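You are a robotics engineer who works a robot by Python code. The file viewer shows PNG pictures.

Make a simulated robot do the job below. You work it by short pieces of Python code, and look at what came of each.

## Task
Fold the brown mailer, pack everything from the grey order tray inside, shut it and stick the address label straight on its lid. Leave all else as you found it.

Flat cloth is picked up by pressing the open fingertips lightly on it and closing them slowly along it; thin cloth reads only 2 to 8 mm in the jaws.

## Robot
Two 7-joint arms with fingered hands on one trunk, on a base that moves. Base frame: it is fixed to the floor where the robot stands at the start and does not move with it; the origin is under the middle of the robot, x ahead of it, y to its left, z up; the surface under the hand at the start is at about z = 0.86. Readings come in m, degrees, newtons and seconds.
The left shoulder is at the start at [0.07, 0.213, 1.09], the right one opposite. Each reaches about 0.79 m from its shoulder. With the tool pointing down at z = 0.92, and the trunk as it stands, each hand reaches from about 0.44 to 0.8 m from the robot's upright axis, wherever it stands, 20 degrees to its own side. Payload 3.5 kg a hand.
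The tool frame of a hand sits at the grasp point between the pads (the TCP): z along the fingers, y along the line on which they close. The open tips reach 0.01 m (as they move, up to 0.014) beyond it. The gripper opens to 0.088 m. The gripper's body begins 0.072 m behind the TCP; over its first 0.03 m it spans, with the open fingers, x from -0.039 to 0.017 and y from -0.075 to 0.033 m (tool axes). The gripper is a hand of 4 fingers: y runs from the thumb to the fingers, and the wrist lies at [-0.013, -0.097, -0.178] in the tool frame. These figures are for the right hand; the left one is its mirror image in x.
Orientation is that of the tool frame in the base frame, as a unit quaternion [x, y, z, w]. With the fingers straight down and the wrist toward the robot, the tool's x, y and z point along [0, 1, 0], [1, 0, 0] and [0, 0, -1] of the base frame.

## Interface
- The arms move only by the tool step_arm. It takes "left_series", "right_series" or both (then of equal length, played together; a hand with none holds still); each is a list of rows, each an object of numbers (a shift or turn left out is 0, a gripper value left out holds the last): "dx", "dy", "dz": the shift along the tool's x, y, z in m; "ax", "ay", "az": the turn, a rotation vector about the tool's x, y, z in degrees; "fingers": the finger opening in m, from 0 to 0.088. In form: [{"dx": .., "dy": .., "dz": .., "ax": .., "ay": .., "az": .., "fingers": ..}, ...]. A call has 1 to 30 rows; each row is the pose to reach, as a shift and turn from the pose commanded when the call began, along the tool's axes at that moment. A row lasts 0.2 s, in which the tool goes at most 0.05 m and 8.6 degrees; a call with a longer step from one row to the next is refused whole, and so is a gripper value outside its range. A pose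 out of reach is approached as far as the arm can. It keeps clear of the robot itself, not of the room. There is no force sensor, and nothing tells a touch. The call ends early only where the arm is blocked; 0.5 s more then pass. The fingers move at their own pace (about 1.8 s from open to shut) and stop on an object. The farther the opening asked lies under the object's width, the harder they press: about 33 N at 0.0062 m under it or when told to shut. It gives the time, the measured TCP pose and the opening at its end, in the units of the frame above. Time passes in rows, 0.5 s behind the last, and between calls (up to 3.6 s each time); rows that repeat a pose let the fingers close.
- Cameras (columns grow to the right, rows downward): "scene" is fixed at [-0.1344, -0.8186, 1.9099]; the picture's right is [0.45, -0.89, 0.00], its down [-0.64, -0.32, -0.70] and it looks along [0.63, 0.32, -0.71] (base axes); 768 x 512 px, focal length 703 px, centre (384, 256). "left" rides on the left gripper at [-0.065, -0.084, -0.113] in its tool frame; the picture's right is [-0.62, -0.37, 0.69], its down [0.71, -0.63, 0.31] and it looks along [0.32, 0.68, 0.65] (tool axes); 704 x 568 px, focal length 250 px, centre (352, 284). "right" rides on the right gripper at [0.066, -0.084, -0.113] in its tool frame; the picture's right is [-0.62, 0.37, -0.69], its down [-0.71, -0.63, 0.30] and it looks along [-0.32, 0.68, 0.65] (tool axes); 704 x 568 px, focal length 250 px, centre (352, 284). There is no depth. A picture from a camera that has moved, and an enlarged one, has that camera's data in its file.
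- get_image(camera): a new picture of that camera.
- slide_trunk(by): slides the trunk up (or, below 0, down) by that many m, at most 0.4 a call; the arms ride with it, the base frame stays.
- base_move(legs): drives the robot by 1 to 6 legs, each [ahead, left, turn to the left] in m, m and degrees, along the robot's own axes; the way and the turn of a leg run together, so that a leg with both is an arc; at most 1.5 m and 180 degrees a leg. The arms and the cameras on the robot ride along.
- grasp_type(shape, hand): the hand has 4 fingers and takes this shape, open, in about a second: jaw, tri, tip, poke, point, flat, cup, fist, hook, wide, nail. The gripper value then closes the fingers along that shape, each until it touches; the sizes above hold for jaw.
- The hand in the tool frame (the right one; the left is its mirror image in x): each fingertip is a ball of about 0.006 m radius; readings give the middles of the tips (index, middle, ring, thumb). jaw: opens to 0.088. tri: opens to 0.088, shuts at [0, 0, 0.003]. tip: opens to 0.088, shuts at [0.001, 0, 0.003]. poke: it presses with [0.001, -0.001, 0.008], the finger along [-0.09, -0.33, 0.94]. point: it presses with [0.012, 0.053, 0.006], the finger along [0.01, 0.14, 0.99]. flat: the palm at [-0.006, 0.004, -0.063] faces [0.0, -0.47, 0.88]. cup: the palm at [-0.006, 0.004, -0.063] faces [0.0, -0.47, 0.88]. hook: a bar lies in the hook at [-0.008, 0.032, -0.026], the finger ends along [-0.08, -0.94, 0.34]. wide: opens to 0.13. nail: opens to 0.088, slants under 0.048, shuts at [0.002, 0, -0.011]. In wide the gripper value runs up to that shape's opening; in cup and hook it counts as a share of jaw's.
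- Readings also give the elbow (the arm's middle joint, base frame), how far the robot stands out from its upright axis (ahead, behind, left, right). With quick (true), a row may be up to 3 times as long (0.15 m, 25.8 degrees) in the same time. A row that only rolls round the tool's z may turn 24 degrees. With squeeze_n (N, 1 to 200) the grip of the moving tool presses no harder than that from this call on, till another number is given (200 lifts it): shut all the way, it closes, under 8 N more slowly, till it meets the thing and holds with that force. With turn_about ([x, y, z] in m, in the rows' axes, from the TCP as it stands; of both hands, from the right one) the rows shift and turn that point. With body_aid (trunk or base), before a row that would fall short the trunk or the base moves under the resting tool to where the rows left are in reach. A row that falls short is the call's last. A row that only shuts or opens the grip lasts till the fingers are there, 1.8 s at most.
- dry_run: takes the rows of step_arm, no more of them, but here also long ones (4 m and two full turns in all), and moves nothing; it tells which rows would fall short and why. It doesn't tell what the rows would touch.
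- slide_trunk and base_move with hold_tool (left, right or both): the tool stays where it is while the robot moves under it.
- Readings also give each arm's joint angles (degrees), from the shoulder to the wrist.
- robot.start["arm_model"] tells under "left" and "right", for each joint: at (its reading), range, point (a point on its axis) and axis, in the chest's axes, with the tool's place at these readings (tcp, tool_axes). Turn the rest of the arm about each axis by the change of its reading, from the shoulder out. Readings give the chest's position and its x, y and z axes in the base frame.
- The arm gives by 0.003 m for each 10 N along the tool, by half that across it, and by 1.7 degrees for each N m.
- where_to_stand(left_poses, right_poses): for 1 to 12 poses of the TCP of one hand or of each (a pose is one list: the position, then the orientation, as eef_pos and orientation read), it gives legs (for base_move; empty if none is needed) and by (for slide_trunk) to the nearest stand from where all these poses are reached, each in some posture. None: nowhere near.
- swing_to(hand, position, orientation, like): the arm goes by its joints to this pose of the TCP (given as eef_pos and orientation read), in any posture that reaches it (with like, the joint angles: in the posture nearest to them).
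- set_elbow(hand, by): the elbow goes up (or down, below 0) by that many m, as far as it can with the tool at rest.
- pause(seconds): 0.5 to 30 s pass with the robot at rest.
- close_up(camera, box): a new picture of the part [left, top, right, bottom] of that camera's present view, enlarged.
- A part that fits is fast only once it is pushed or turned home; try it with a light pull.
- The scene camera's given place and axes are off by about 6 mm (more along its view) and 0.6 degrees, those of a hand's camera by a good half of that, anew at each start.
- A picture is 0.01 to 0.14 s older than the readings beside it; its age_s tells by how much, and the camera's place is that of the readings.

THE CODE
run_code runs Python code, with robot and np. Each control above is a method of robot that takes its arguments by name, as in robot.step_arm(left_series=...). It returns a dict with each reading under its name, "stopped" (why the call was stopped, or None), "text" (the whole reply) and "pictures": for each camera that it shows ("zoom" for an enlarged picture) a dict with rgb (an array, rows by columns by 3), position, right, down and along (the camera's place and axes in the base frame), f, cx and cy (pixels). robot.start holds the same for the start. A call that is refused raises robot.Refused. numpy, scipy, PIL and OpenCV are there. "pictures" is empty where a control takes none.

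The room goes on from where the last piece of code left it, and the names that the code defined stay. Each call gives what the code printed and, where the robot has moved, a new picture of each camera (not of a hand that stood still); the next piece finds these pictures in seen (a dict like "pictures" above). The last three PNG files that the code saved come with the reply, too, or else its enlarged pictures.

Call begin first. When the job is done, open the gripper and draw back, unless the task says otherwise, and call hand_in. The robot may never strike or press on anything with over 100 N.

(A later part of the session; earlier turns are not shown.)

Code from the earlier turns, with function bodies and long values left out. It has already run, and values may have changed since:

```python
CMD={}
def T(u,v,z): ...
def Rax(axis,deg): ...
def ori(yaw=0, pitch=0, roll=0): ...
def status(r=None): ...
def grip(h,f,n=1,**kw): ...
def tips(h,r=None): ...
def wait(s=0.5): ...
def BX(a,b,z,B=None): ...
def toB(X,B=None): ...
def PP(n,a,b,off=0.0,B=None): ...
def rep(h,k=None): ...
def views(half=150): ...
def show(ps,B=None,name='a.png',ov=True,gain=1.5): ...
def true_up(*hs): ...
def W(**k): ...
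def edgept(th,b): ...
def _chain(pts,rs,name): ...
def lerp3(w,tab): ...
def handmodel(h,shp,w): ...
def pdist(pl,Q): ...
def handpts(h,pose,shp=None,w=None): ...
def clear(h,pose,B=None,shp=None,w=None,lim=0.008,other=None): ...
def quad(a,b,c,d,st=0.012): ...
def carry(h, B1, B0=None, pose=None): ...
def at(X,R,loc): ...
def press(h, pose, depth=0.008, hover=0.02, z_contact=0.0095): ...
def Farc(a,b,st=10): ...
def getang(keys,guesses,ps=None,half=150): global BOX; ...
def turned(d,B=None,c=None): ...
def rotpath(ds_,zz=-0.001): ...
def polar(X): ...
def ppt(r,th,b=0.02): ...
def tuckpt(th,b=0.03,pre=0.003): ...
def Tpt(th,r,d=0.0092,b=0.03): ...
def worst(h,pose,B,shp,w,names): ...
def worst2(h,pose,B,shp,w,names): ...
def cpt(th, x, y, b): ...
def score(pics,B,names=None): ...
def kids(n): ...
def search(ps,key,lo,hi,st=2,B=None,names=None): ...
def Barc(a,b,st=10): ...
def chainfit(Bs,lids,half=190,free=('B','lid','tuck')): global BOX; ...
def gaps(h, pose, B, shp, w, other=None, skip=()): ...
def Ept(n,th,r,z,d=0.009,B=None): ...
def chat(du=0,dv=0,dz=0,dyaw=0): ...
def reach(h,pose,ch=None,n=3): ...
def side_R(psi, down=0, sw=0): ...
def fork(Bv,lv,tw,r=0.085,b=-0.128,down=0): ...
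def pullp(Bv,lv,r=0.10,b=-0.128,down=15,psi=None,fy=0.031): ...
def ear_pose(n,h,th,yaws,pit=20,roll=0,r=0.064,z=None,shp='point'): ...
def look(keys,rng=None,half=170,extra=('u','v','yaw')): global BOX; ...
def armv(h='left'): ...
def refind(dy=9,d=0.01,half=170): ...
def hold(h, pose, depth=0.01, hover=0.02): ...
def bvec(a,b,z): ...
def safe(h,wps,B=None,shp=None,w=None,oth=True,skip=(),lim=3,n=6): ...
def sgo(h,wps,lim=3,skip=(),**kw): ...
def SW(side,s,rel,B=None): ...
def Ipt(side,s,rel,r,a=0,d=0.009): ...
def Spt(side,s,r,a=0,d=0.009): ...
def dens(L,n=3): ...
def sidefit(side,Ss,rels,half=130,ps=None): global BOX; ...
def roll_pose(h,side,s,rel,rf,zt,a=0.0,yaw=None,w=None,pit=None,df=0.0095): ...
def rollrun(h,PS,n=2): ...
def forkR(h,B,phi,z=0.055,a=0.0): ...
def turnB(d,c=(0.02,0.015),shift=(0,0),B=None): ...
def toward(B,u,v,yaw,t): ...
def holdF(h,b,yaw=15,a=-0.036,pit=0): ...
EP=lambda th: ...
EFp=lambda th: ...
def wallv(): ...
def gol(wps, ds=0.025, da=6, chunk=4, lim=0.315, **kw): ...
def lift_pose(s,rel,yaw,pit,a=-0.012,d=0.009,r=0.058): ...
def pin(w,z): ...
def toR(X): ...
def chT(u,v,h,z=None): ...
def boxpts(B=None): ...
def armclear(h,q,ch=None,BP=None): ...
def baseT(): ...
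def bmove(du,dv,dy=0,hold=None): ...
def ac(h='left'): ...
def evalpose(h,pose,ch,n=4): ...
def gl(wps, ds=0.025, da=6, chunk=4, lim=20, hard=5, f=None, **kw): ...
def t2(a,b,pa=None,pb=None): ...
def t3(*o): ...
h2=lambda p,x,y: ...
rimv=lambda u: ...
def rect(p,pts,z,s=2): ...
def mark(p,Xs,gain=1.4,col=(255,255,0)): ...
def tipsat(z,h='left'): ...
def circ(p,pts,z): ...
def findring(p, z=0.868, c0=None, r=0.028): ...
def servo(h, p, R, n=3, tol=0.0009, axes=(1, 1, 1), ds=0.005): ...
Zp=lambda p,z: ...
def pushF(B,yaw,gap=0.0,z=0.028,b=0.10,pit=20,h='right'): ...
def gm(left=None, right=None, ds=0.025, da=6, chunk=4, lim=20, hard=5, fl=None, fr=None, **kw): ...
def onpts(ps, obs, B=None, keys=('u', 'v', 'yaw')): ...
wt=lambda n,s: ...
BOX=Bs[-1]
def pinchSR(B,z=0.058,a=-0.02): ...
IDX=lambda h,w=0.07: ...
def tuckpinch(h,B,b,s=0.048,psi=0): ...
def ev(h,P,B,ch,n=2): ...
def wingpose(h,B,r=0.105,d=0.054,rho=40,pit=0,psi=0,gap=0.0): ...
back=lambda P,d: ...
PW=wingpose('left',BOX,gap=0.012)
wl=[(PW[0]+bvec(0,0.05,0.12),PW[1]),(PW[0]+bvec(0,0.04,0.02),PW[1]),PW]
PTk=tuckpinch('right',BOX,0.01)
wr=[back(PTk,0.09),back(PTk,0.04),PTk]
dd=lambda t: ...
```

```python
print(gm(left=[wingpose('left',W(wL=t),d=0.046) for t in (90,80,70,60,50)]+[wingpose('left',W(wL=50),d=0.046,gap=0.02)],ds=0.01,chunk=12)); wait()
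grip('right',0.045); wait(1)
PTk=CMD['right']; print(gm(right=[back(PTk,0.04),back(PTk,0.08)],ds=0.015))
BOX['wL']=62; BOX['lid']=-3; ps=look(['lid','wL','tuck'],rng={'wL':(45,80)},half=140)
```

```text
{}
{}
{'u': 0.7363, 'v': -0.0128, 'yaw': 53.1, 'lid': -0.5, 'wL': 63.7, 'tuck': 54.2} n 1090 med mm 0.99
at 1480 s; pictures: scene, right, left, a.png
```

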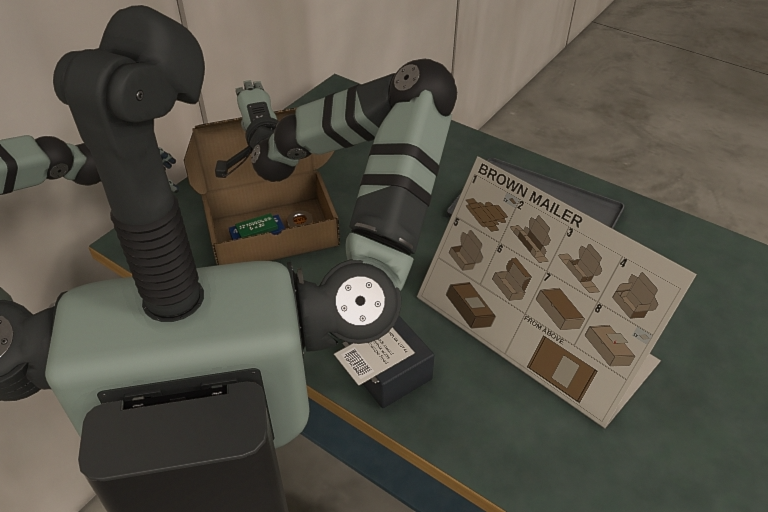

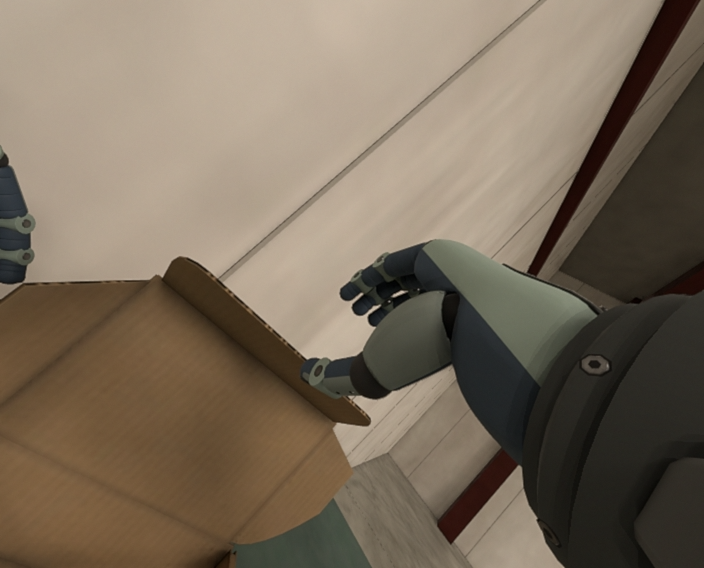

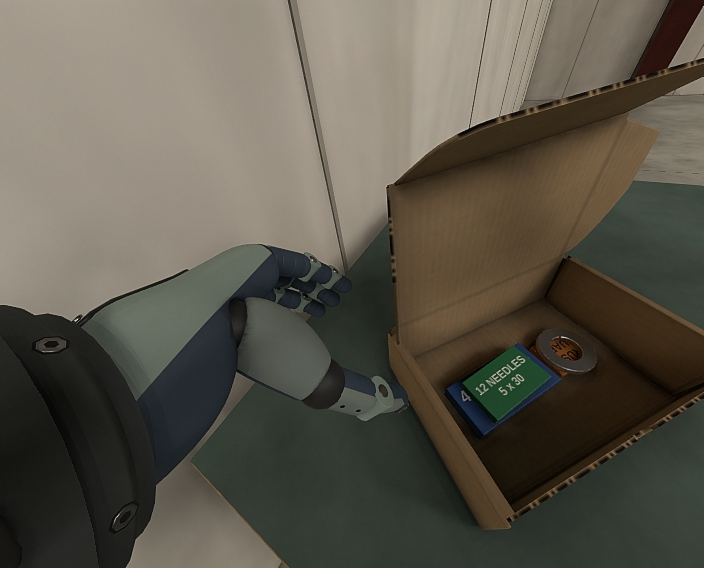

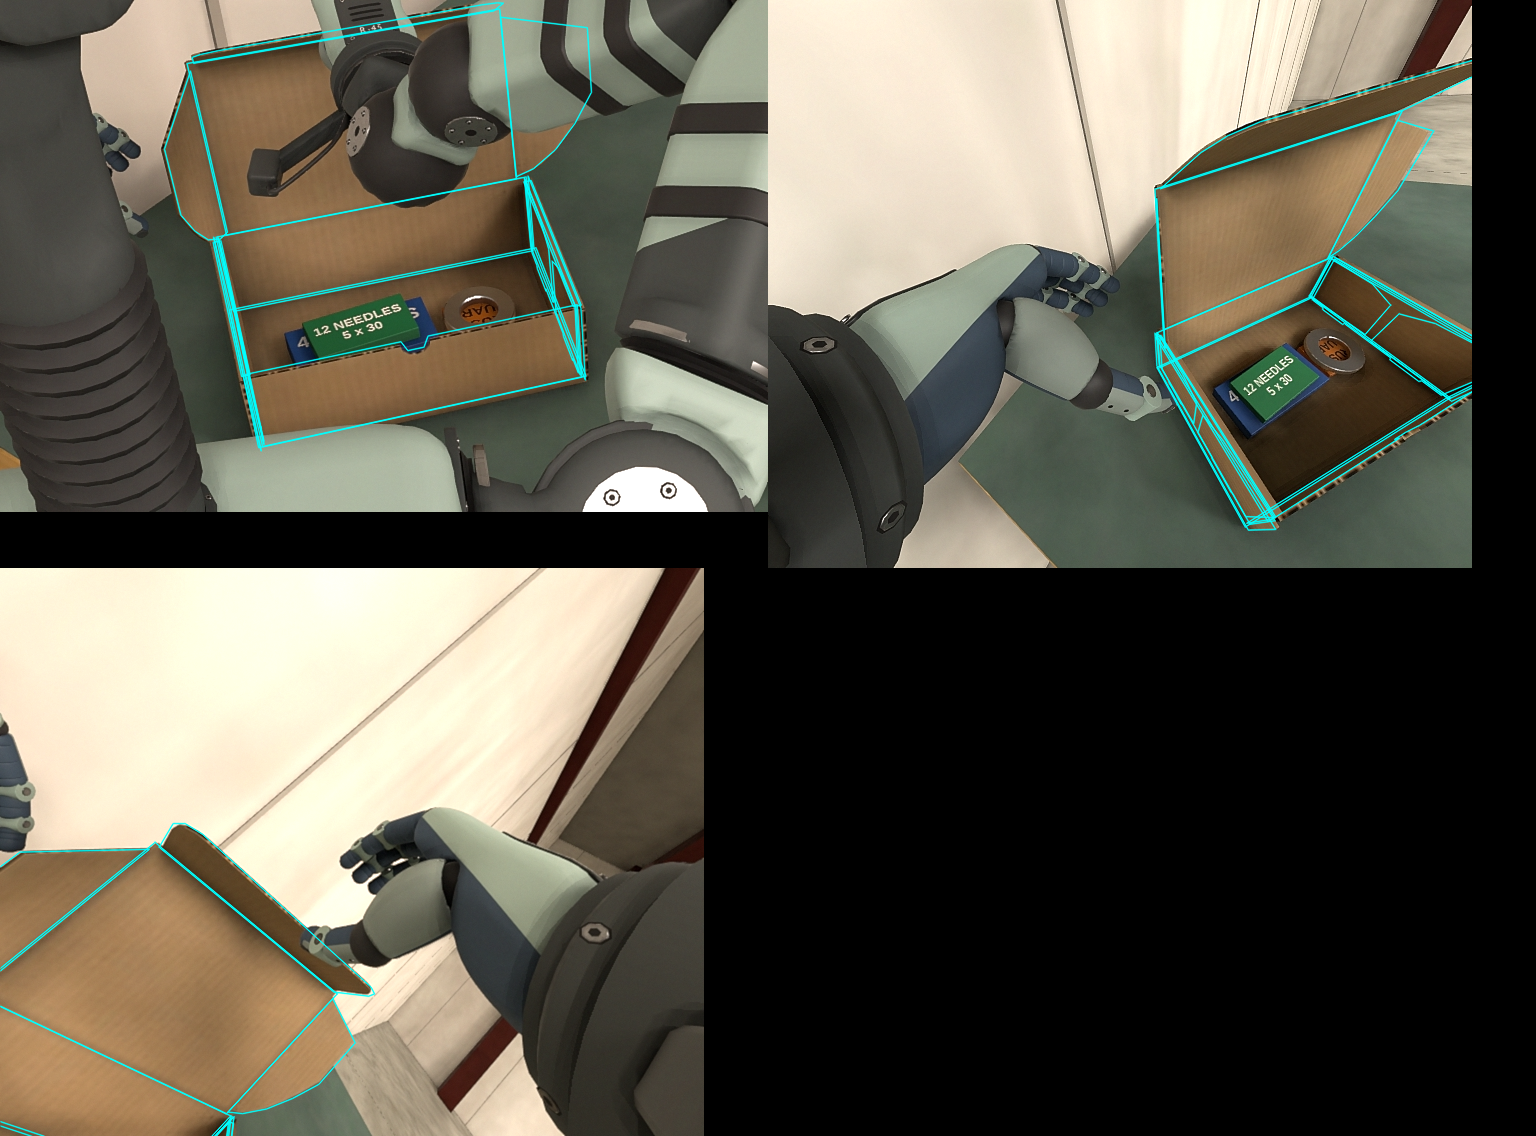

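```python
grip('right',0.07)
PW=wingpose('right',BOX,gap=0.012); wr=[(BX(-0.03,-0.15,0.27),ori(BOX['yaw'],25,20)),(PW[0]+bvec(0,-0.035,0.05),PW[1]),(PW[0]+bvec(0,-0.025,0.015),PW[1]),PW]
print(safe('right',wr,n=10)); print(gm(right=wr,ds=0.02)); true_up('right')
PTk=tuckpinch('left',BOX,-0.01); p0,R0=CMD['left']
wl=[(p0+bvec(-0.07,0.01,0.03),R0),(back(PTk,0.09)[0]+bvec(0,0.05,-0.02),ori(BOX['yaw'],35,-10)),back(PTk,0.08),back(PTk,0.04),PTk]
print(safe('left',wl,n=10)); print(gm(left=wl[:3],ds=0.02)); grip('left',0.045); print(gm(left=wl[3:],ds=0.015)); true_up('left'); status()
show(views(140))
```

```text
(7, 'idx-wR')
{'rCARD': 79}
(18, 'midtip-tuck')
Traceback (most recent call last):
  File "code226", line 6, in <module>
    print(safe('left',wl,n=10)); print(gm(left=wl[:3],ds=0.02)); grip('left',0.045); print(gm(left=wl[3:],ds=0.015)); true_up('left'); status()
                                       ~~^^^^^^^^^^^^^^^^^^^^^
  File "code215", line 14, in gm
    if 'short' in t: raise RuntimeError(t)
                     ^^^^^^^^^^^^^^^^^^^^^
RuntimeError: left hand would fall short: row 15, 16, 17 (row 15: the arm would meet the robot's body; short by 0.013 m and 4.0 degrees; another posture of the arm reaches the last pose; with body_aid the robot looks for a place from which the rows are in reach)
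at 1490 s; pictures: scene, right
```

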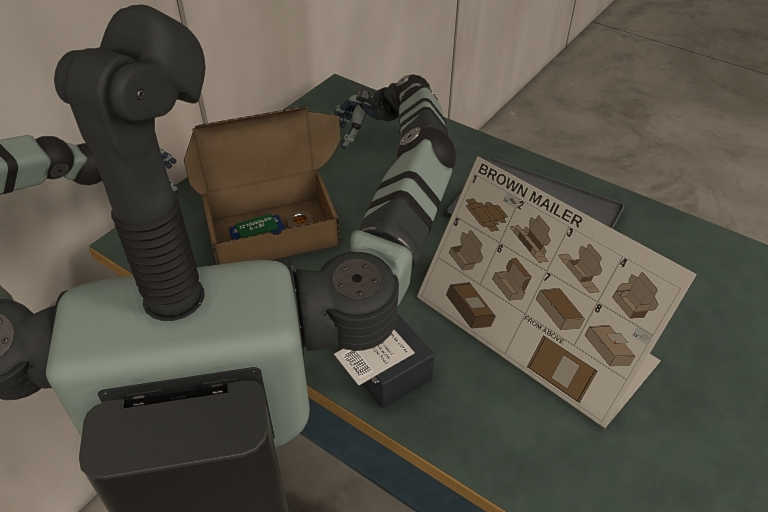

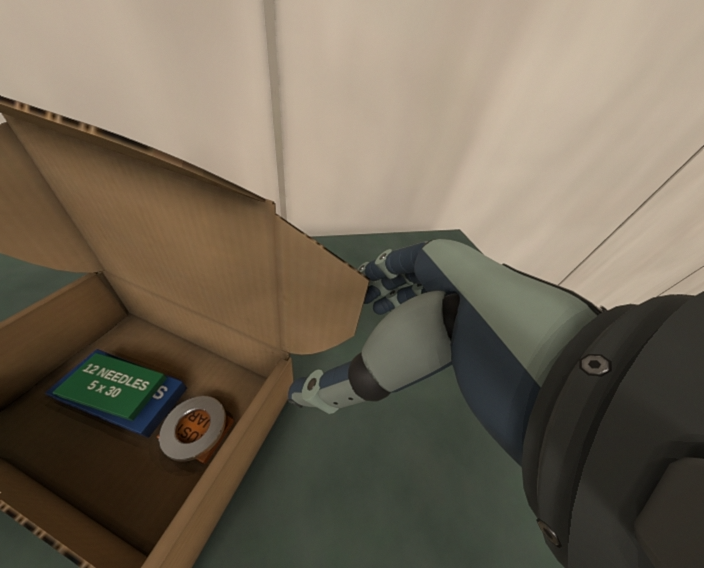

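```python
def tuckpinch(h,B,b,s=0.048,rho=0):
    A=B['B']+B['lid']+B['tuck']; return at(PP('tuck',0.308+s,b,-0.0015,B),ori(B['yaw'],A-90)*Rax([0,1,0],rho),np.array([0.003 if h=='left' else -0.003,0,0.001]))
PTk=tuckpinch('left',BOX,0.0,rho=-28); p0,R0=CMD['left']
wl=[(p0+bvec(-0.07,0.01,0.03),R0),(back(PTk,0.09)[0]+bvec(0,0.03,-0.01),PTk[1]),back(PTk,0.07),back(PTk,0.04),PTk]
print(safe('left',wl,n=10)); print(gm(left=wl[:3],ds=0.02)); grip('left',0.045); print(gm(left=wl[3:],ds=0.015)); true_up('left'); status()
show(views(140))
```

```text
(20, 'idxtip-wL')
{}
{}
L T [0.7684 0.026  1.1237] err [-0.3 -0.7  1. ] deg 0.4 w 0.0447 q [112.2, -2.2, 48.3, 85.9, 12.7, 62.3, -15.4] elb [0.35 0.   1.32]
R T [ 0.9163 -0.0651  1.0395] err [ 1.  -0.5 -0.1] deg 0.2 w 0.0692 q [98.1, 34.1, 46.2, 38.5, -1.2, -49.2, -24.5] elb [ 0.72 -0.39  1.24]
at 1501 s; pictures: scene, left, a.png
```

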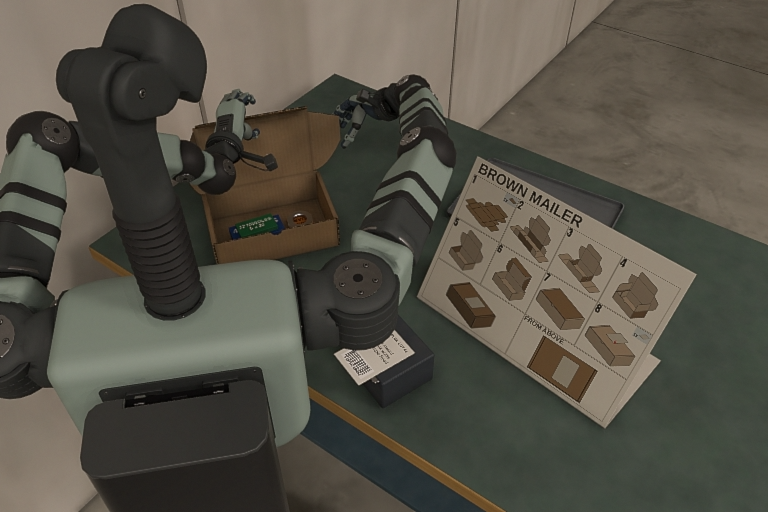

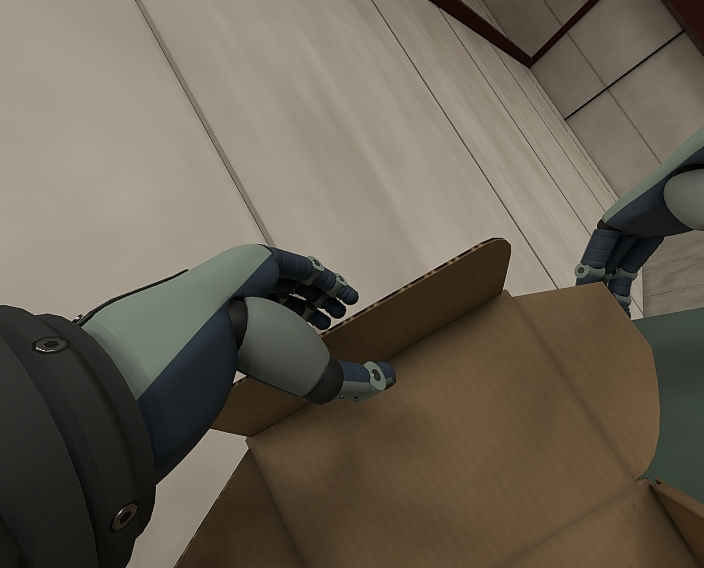

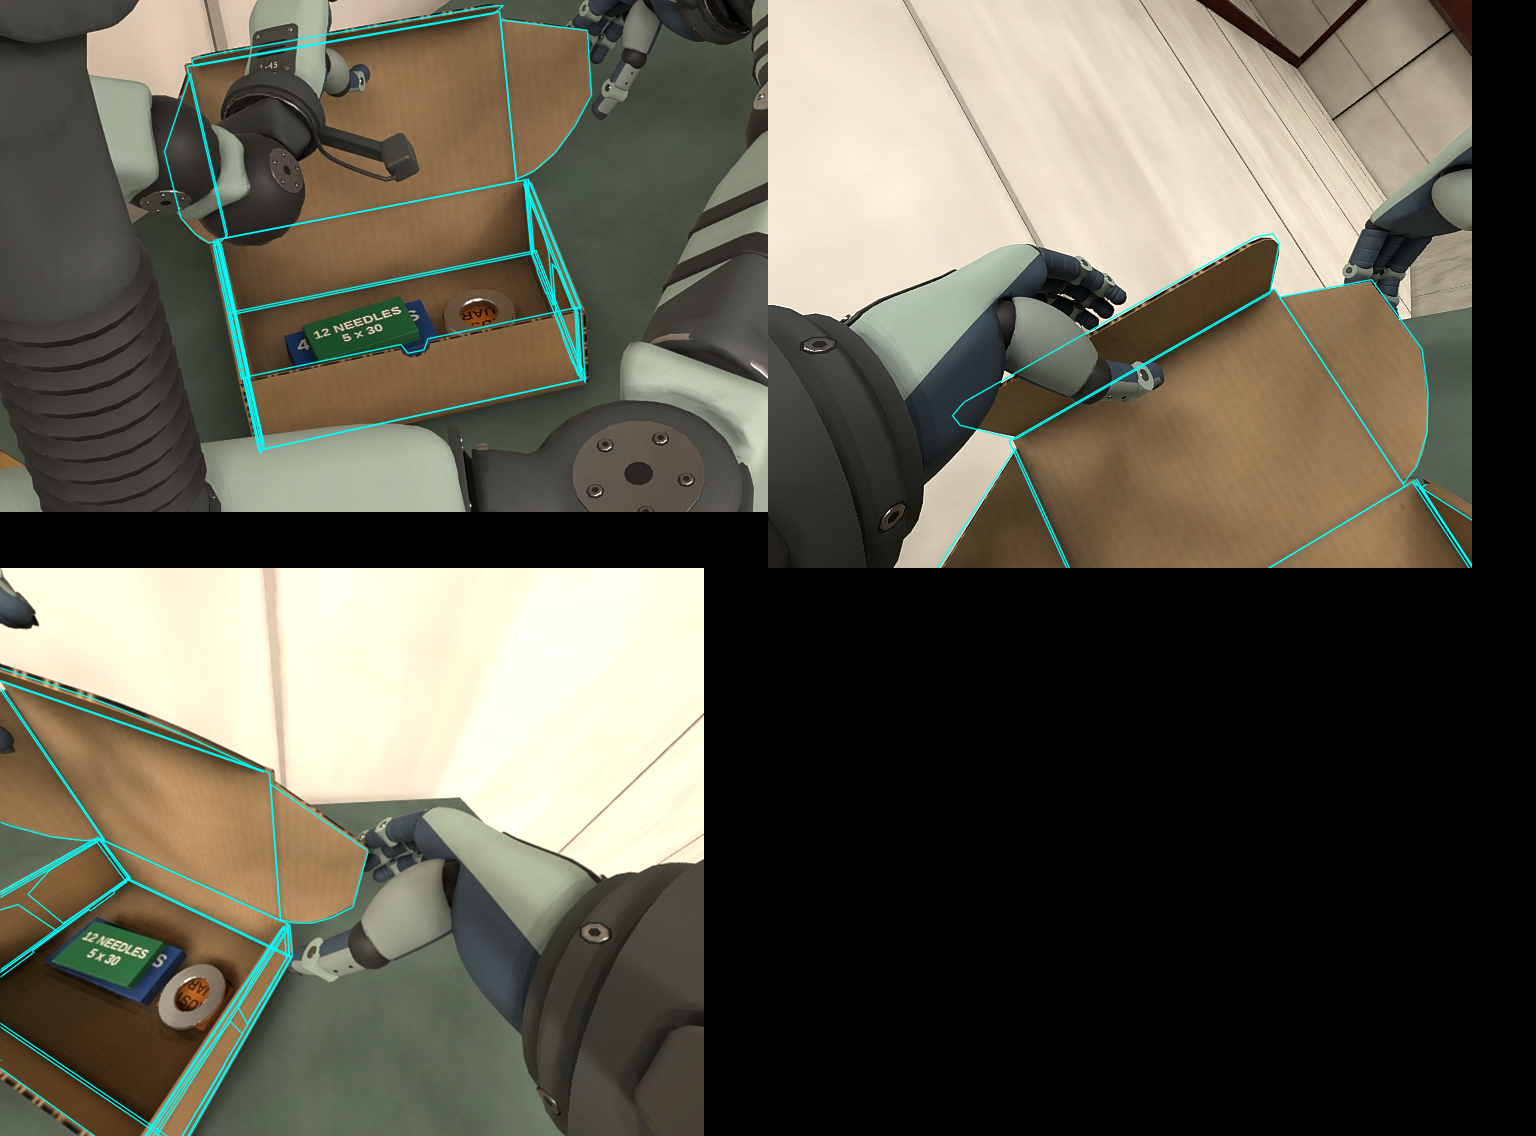

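```python
grip('left',0.0,squeeze_n=12); wait(1); rep('left')
print(gm(right=[wingpose('right',W(wR=t),d=dd(t)) for t in range(0,61,5)],ds=0.006,chunk=12)); wait(); rep('right')
BOX['wR']=58; ps=look(['lid','wR'],rng={'wR':(35,70)},half=140); ok=BOX['wR']>48
if ok:
    print(gm(right=[wingpose('right',W(wR=t),d=dd(t)) for t in range(65,101,5)],ds=0.005,chunk=12)); wait(); rep('right'); rep('left')
    BOX['wR']=98; ps=look(['lid','wR'],rng={'wR':(80,110)},half=140)
```

```text
l cmd [0.7686 0.0266 1.1226] err [-0.2 -0.6  1.2] idx [0.7742 0.0256 1.1279] mid [0.7692 0.0373 1.123 ] thumb [0.768  0.0235 1.1174] w 0.0
{'rCARD': 71}
r cmd [ 0.862  -0.0936  1.0425] err [ 0.  -2.4  0.1] idx [ 0.8804 -0.0599  1.0428] mid [ 0.891  -0.0657  1.0339] thumb [ 0.8344 -0.1292  1.0415] w 0.0696
{'u': 0.7358, 'v': -0.0139, 'yaw': 52.3, 'lid': -0.4, 'wR': 60.9} n 1160 med mm 1.01
{'rCARD': 91}
r cmd [ 0.8303 -0.086   1.043 ] err [-1.4 -2.9 -1.8] idx [ 0.8476 -0.0547  1.042 ] mid [ 0.8581 -0.0588  1.0327] thumb [ 0.801  -0.1219  1.0399] w 0.069
l cmd [0.7686 0.0266 1.1226] err [-0.6 -0.6  1.4] idx [0.7752 0.0253 1.1271] mid [0.7688 0.0374 1.1232] thumb [0.7676 0.0236 1.1176] w 0.0
{'u': 0.7359, 'v': -0.0126, 'yaw': 52.1, 'lid': -0.6, 'wR': 98.2} n 1236 med mm 1.04
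at 1511 s; pictures: scene, right, left, a.png
```

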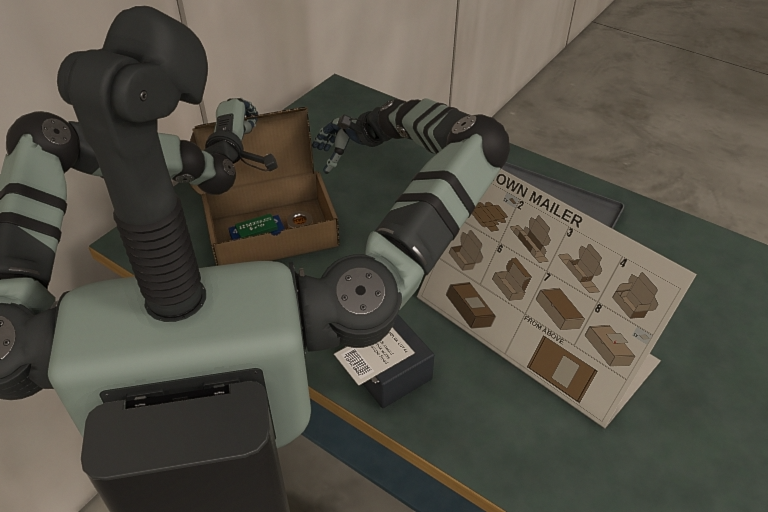

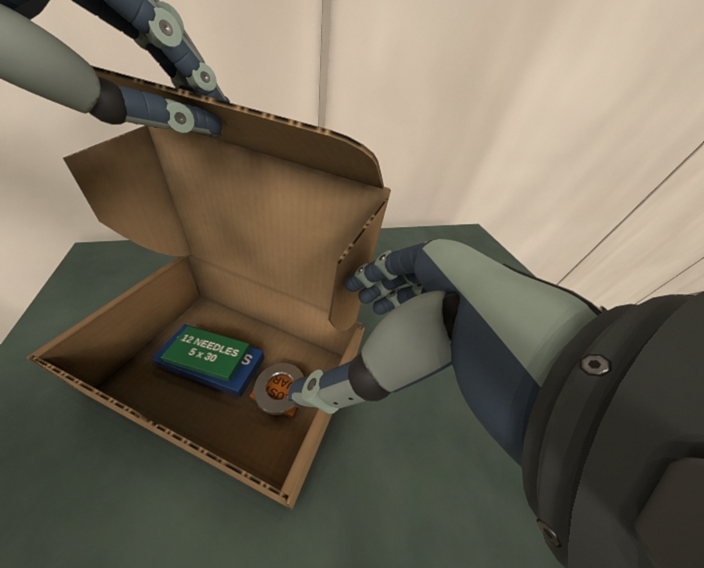

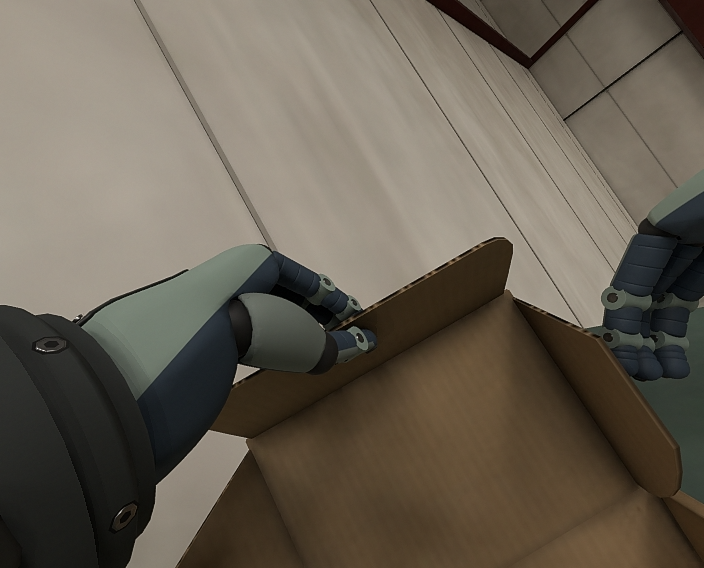

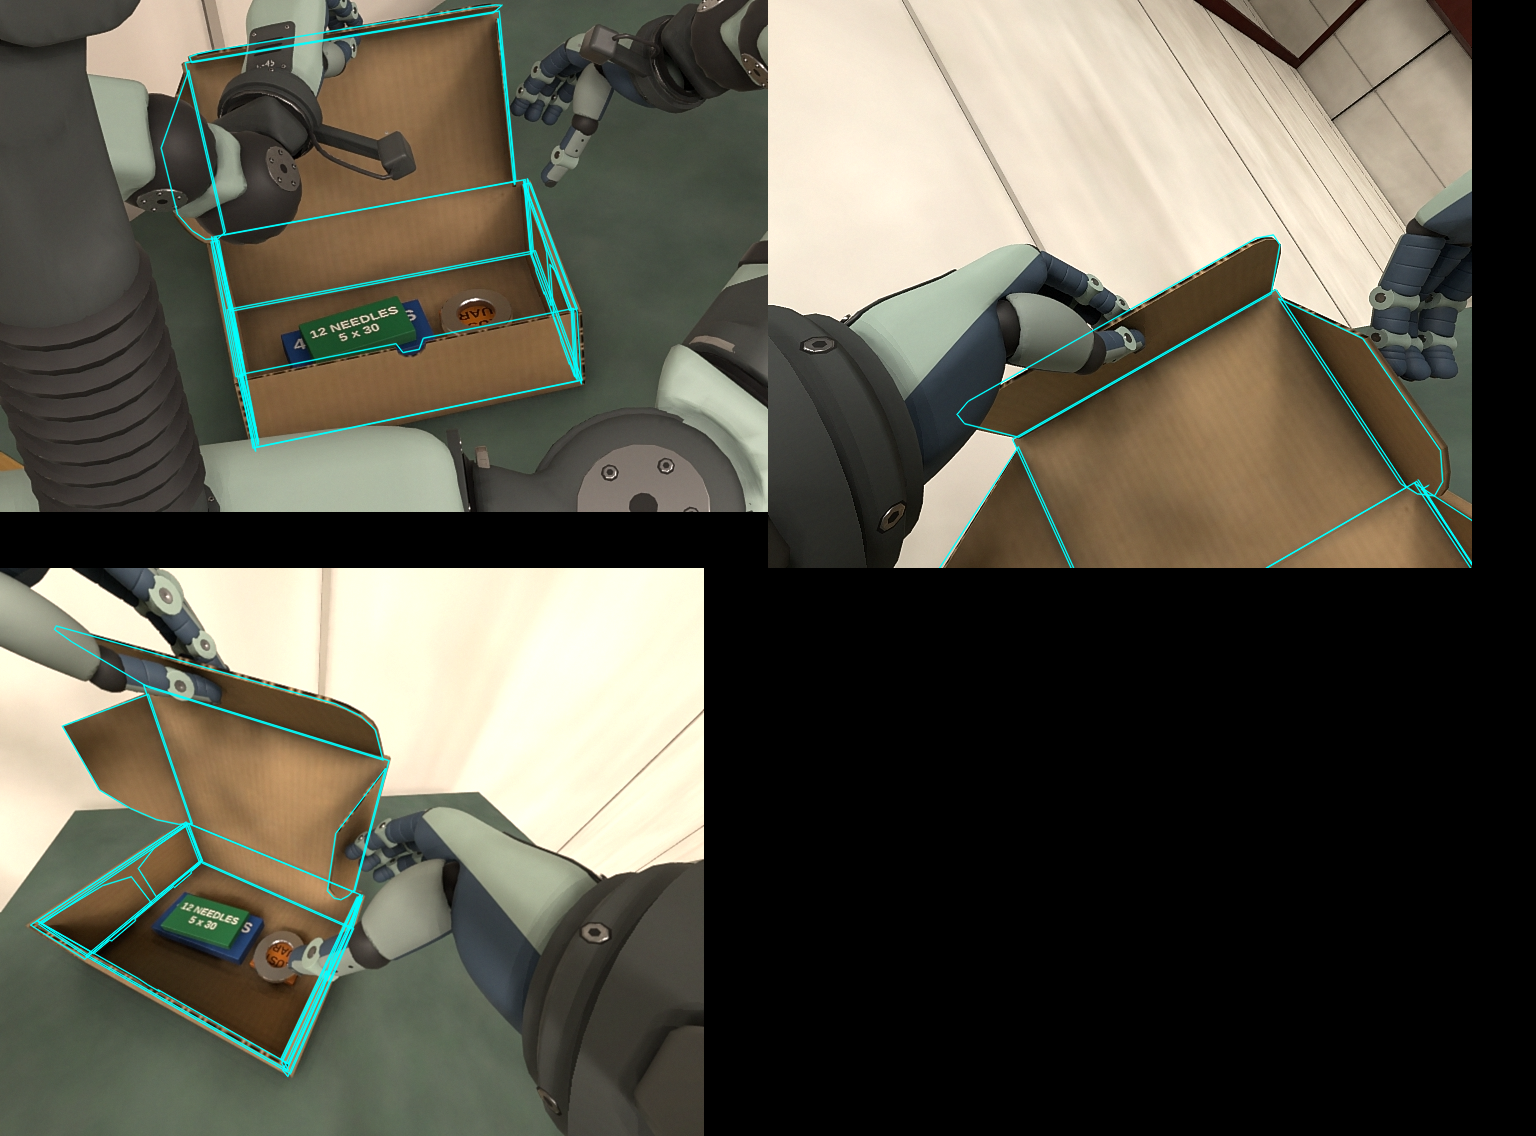

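```python
WP=lambda h,B,gap=0.0:wingpose(h,B,r=0.112,d=0.040,gap=gap)
print(gm(right=[wingpose('right',W(wR=t),d=0.046) for t in (90,80,70,60,52)]+[WP('right',W(wR=55),gap=0.01)],ds=0.01,chunk=12)); wait()
grip('left',0.045); wait(1); BOX['wR']=61
PTk=CMD['left']; PW=WP('left',BOX,0.012)
wl=[back(PTk,0.04),back(PTk,0.075),(PW[0]+bvec(-0.07,0.03,0.05),PW[1]),(PW[0]+bvec(0,0.03,0.02),PW[1]),PW]
print(safe('left',wl,n=10)); print(gm(left=wl[:3],ds=0.02)); grip('left',0.07); print(gm(left=wl[3:],ds=0.015)); true_up('left','right'); status()
ps=look(['B','lid','wL','wR','tuck'],rng={'wR':(45,80)},half=140)
```

```text
{'rCARD': 79}
(5, 'idxtip-wL')
{}
{}
L T [0.6252 0.0965 1.0489] err [-1.  -1.9 -0.2] deg 0.1 w 0.071 q [105.0, 36.5, 67.1, 96.2, 27.4, 12.2, -12.1] elb [0.19 0.11 1.28]
R T [ 0.8757 -0.0905  1.0489] err [ 0.7 -1.1  0.1] deg 0.1 w 0.0687 q [110.9, 44.8, 41.5, 66.0, 3.3, -35.4, -27.5] elb [ 0.73 -0.46  1.28]
{'u': 0.7352, 'v': -0.0141, 'yaw': 51.9, 'B': 86.5, 'lid': -0.0, 'wL': 61.8, 'wR': 63.6, 'tuck': 55.4} n 1606 med mm 1.15
at 1528 s; pictures: scene, right, left, a.png
```

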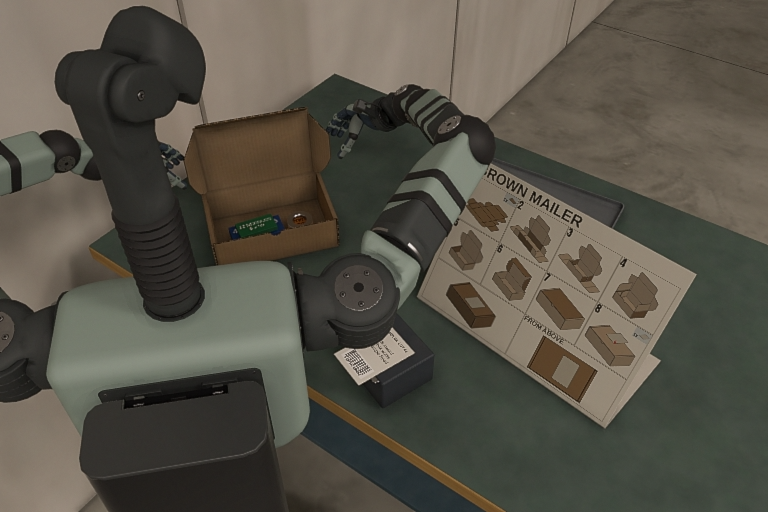

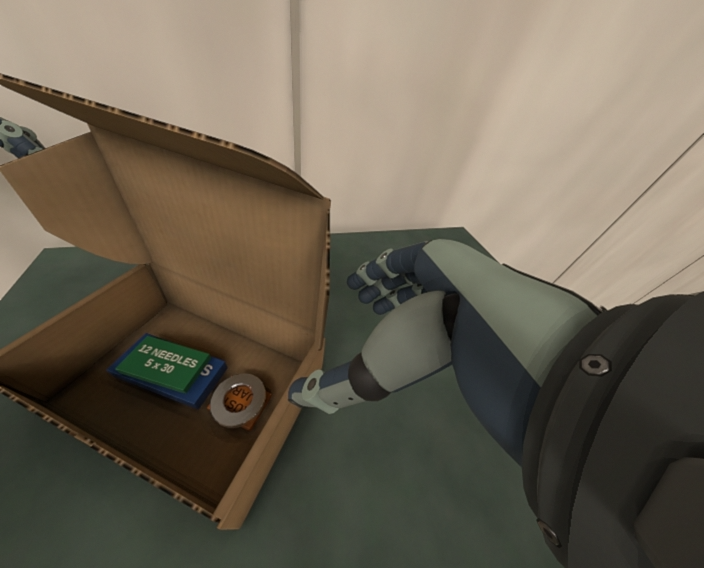

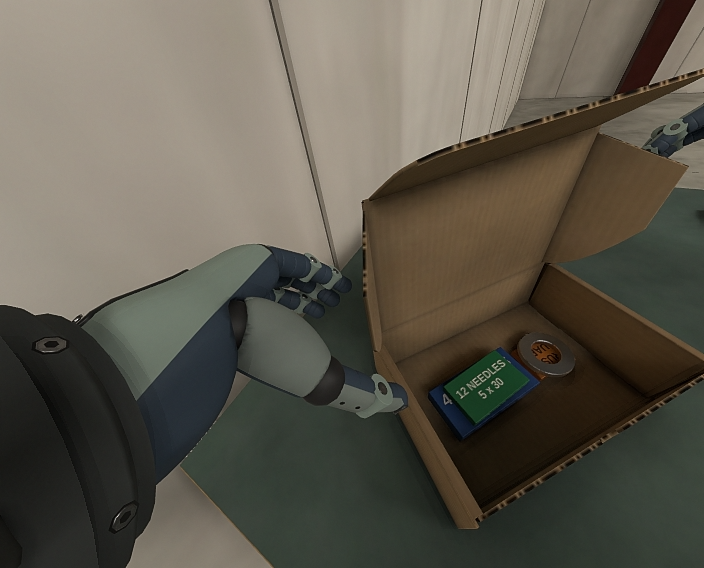

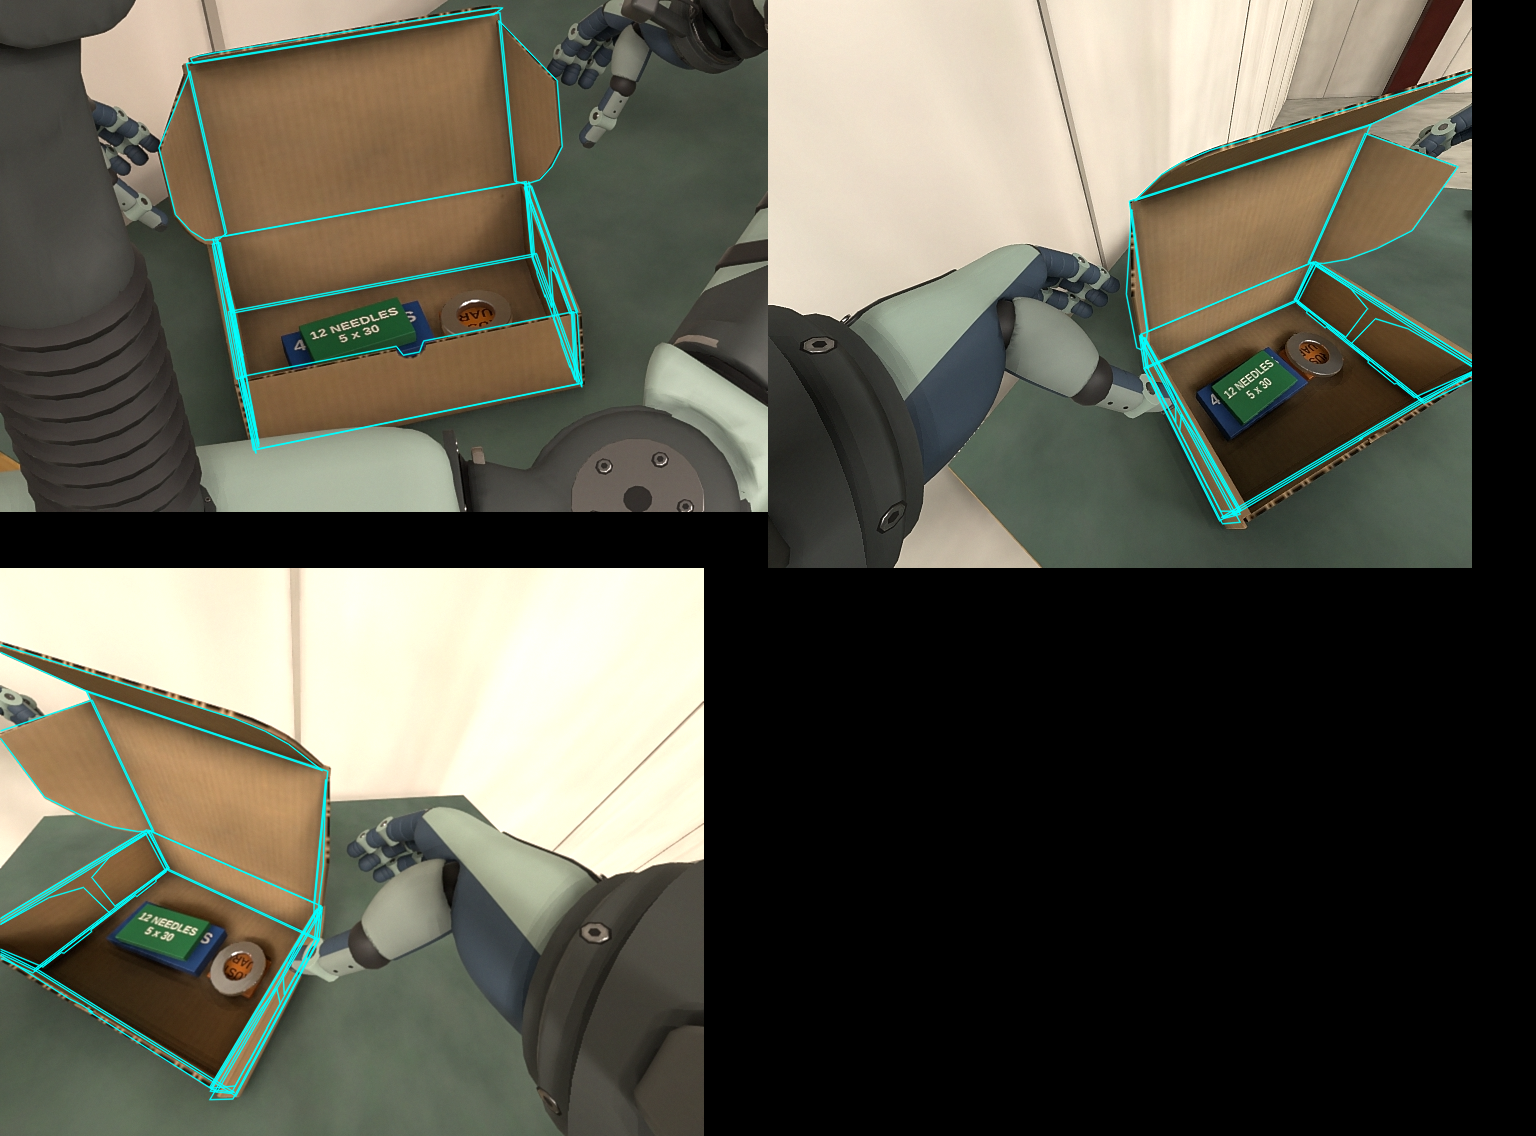

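```python
Bs=[W(wL=t,wR=t) for t in (60,65,70,75,80,85,90,97)]
print(gm(left=[WP('left',B) for B in Bs],right=[WP('right',B) for B in Bs],ds=0.004,chunk=15)); wait(); rep('left'); rep('right')
BOX=Bs[-1]; ps=look(['B','lid','wL','wR'],rng={'wR':(80,110),'wL':(80,110)},half=140)
print(toB(T(*tips('left')[0])),toB(T(*tips('right')[0])))
```

```text
{'rCARD': 97}
l cmd [0.645  0.0686 1.0499] err [ 0.8 -0.3  1.1] idx [0.6754 0.0971 1.0509] mid [0.6671 0.1045 1.0432] thumb [0.6215 0.0335 1.0487] w 0.0719
r cmd [ 0.837  -0.0821  1.0499] err [-0.5  1.4 -0.7] idx [ 0.8583 -0.0453  1.05  ] mid [ 0.866  -0.051   1.0406] thumb [ 0.8082 -0.1134  1.0479] w 0.069
{'u': 0.7348, 'v': -0.0146, 'yaw': 52.4, 'B': 87.8, 'lid': -0.5, 'wL': 101.1, 'wR': 101.7} n 1723 med mm 0.93
[0.0522 0.1152 0.1879] [ 0.051  -0.1165  0.187 ]
at 1532 s; pictures: scene, right, left, a.png
```

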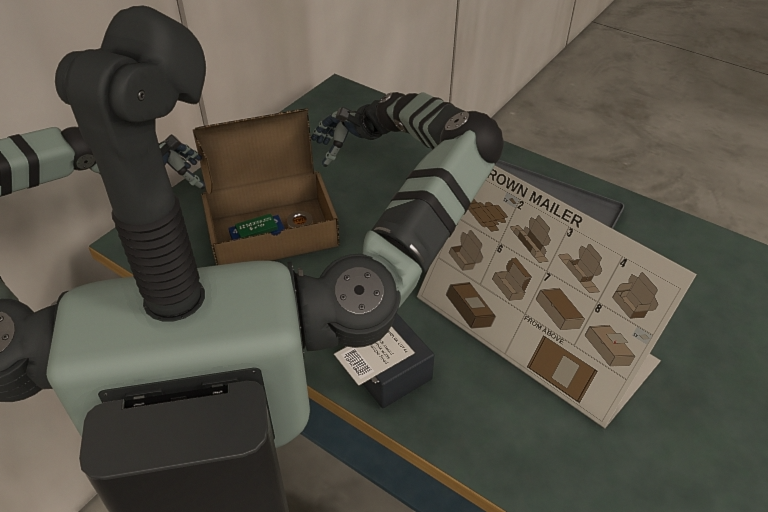

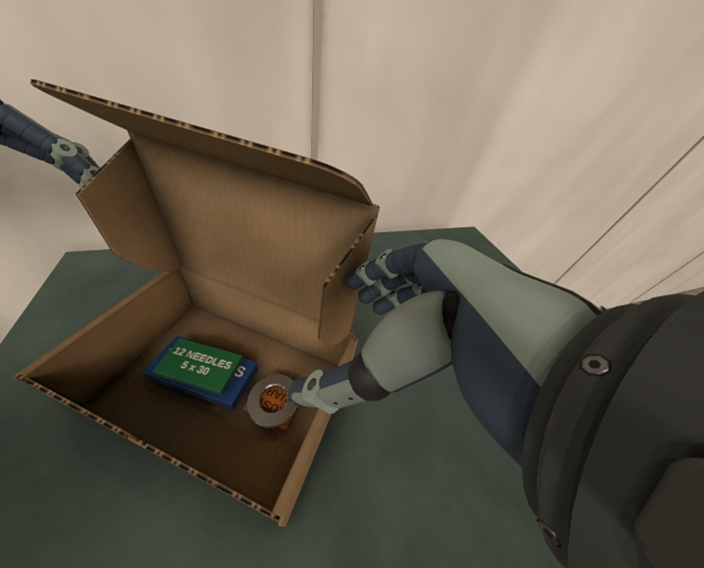

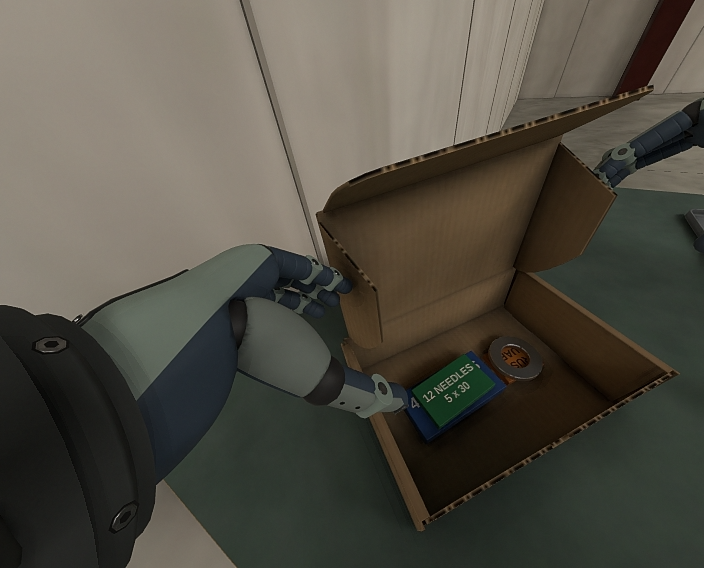

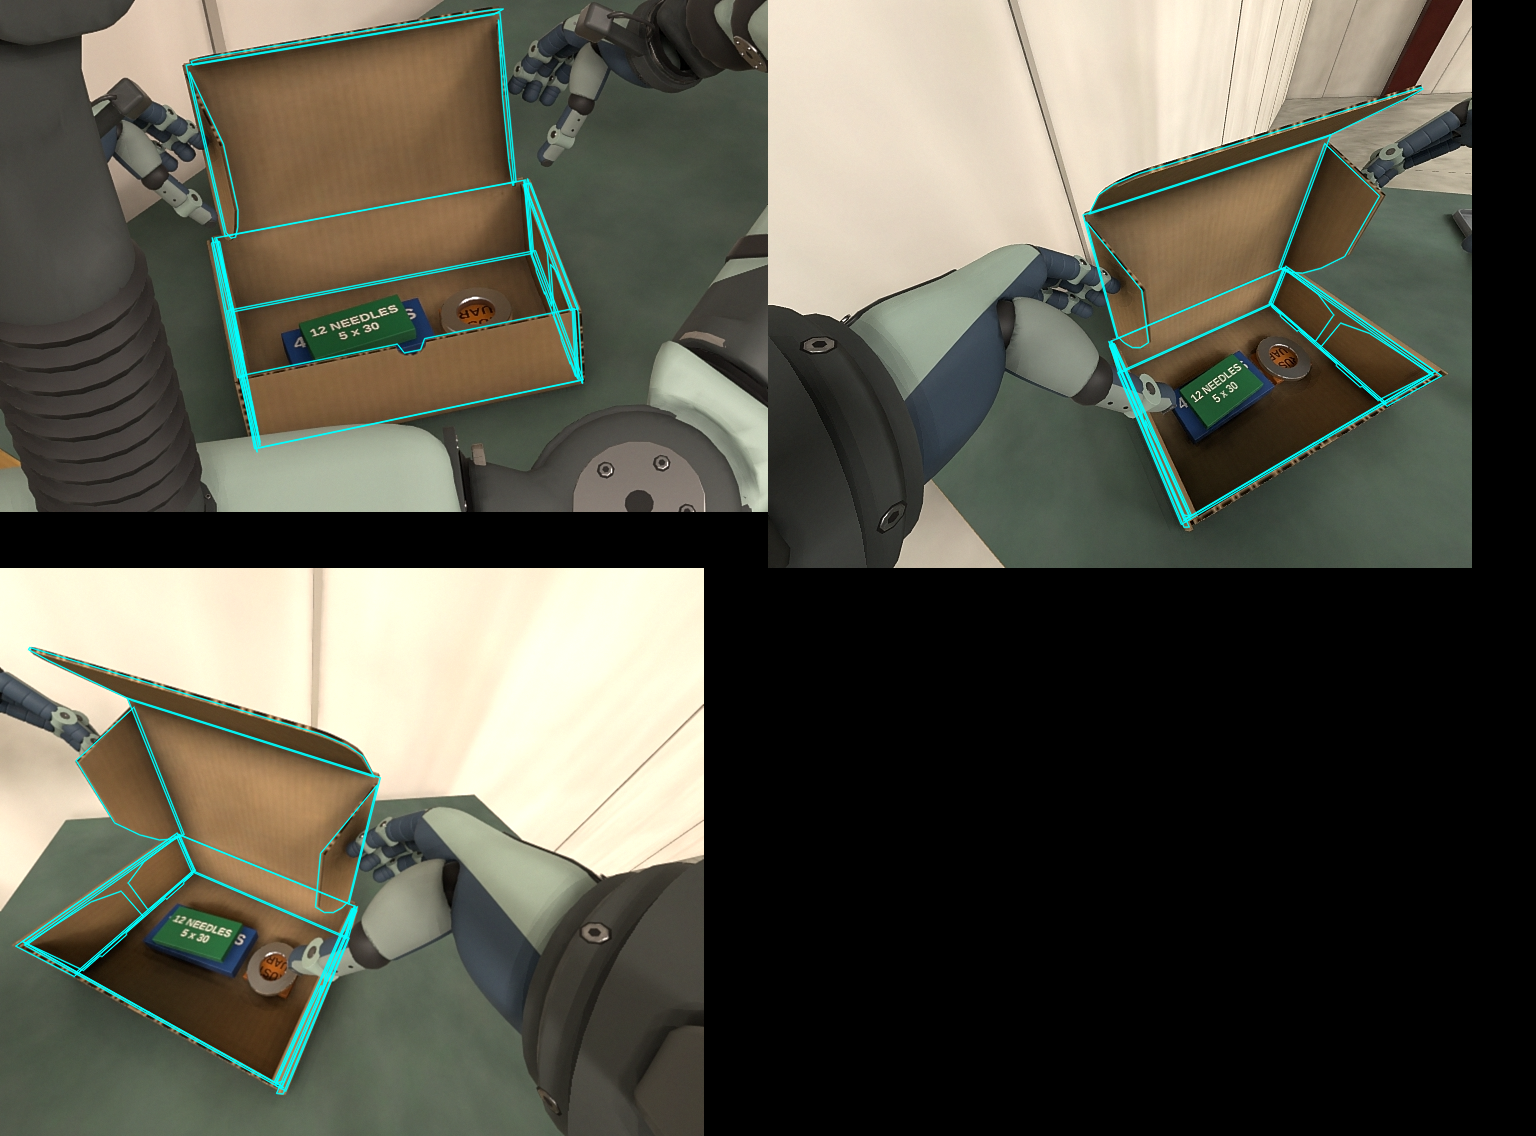

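```python
BN=W(wL=96,wR=96)
Bs=[dict(BN,B=min(89.5,87.8+0.1*i),lid=l) for i,l in enumerate(np.arange(0,27,2.0))]
print([gaps(h,WP(h,Bs[-1]),Bs[-1],'jaw',0.07,skip=('idxtip-wL','idxtip-wR')) for h in ('left','right')])
print(gm(left=[WP('left',B) for B in Bs],right=[WP('right',B) for B in Bs],ds=0.005,chunk=15)); wait(); rep('left'); rep('right')
BOX=dict(Bs[-1],wL=100,wR=100); ps=look(['B','lid','wL','wR','tuck'],rng={'lid':(10,32)},half=140)
print(toB(T(*tips('left')[0])),toB(T(*tips('right')[0])))
```

```text
[(7, 'idx-wL'), (7, 'idx-wR')]
{'rCARD': 71}
l cmd [0.6104 0.0251 1.02  ] err [ 1.1 -0.4  0.5] idx [0.6416 0.0539 1.0215] mid [0.6329 0.0608 1.0128] thumb [ 0.5872 -0.0102  1.0181] w 0.0708
r cmd [ 0.8049 -0.1247  1.02  ] err [ 1.8  2.6 -1. ] idx [ 0.8281 -0.0865  1.0198] mid [ 0.8359 -0.0922  1.0104] thumb [ 0.7787 -0.1551  1.0178] w 0.0682
{'u': 0.7331, 'v': -0.0155, 'yaw': 52.5, 'B': 83.3, 'lid': 11.5, 'wL': 99.0, 'wR': 102.5, 'tuck': 66.7} n 1263 med mm 1.16
[-0.0006  0.1149  0.1585] [ 0.0014 -0.1186  0.1568]
at 1536 s; pictures: scene, right, left, a.png
```

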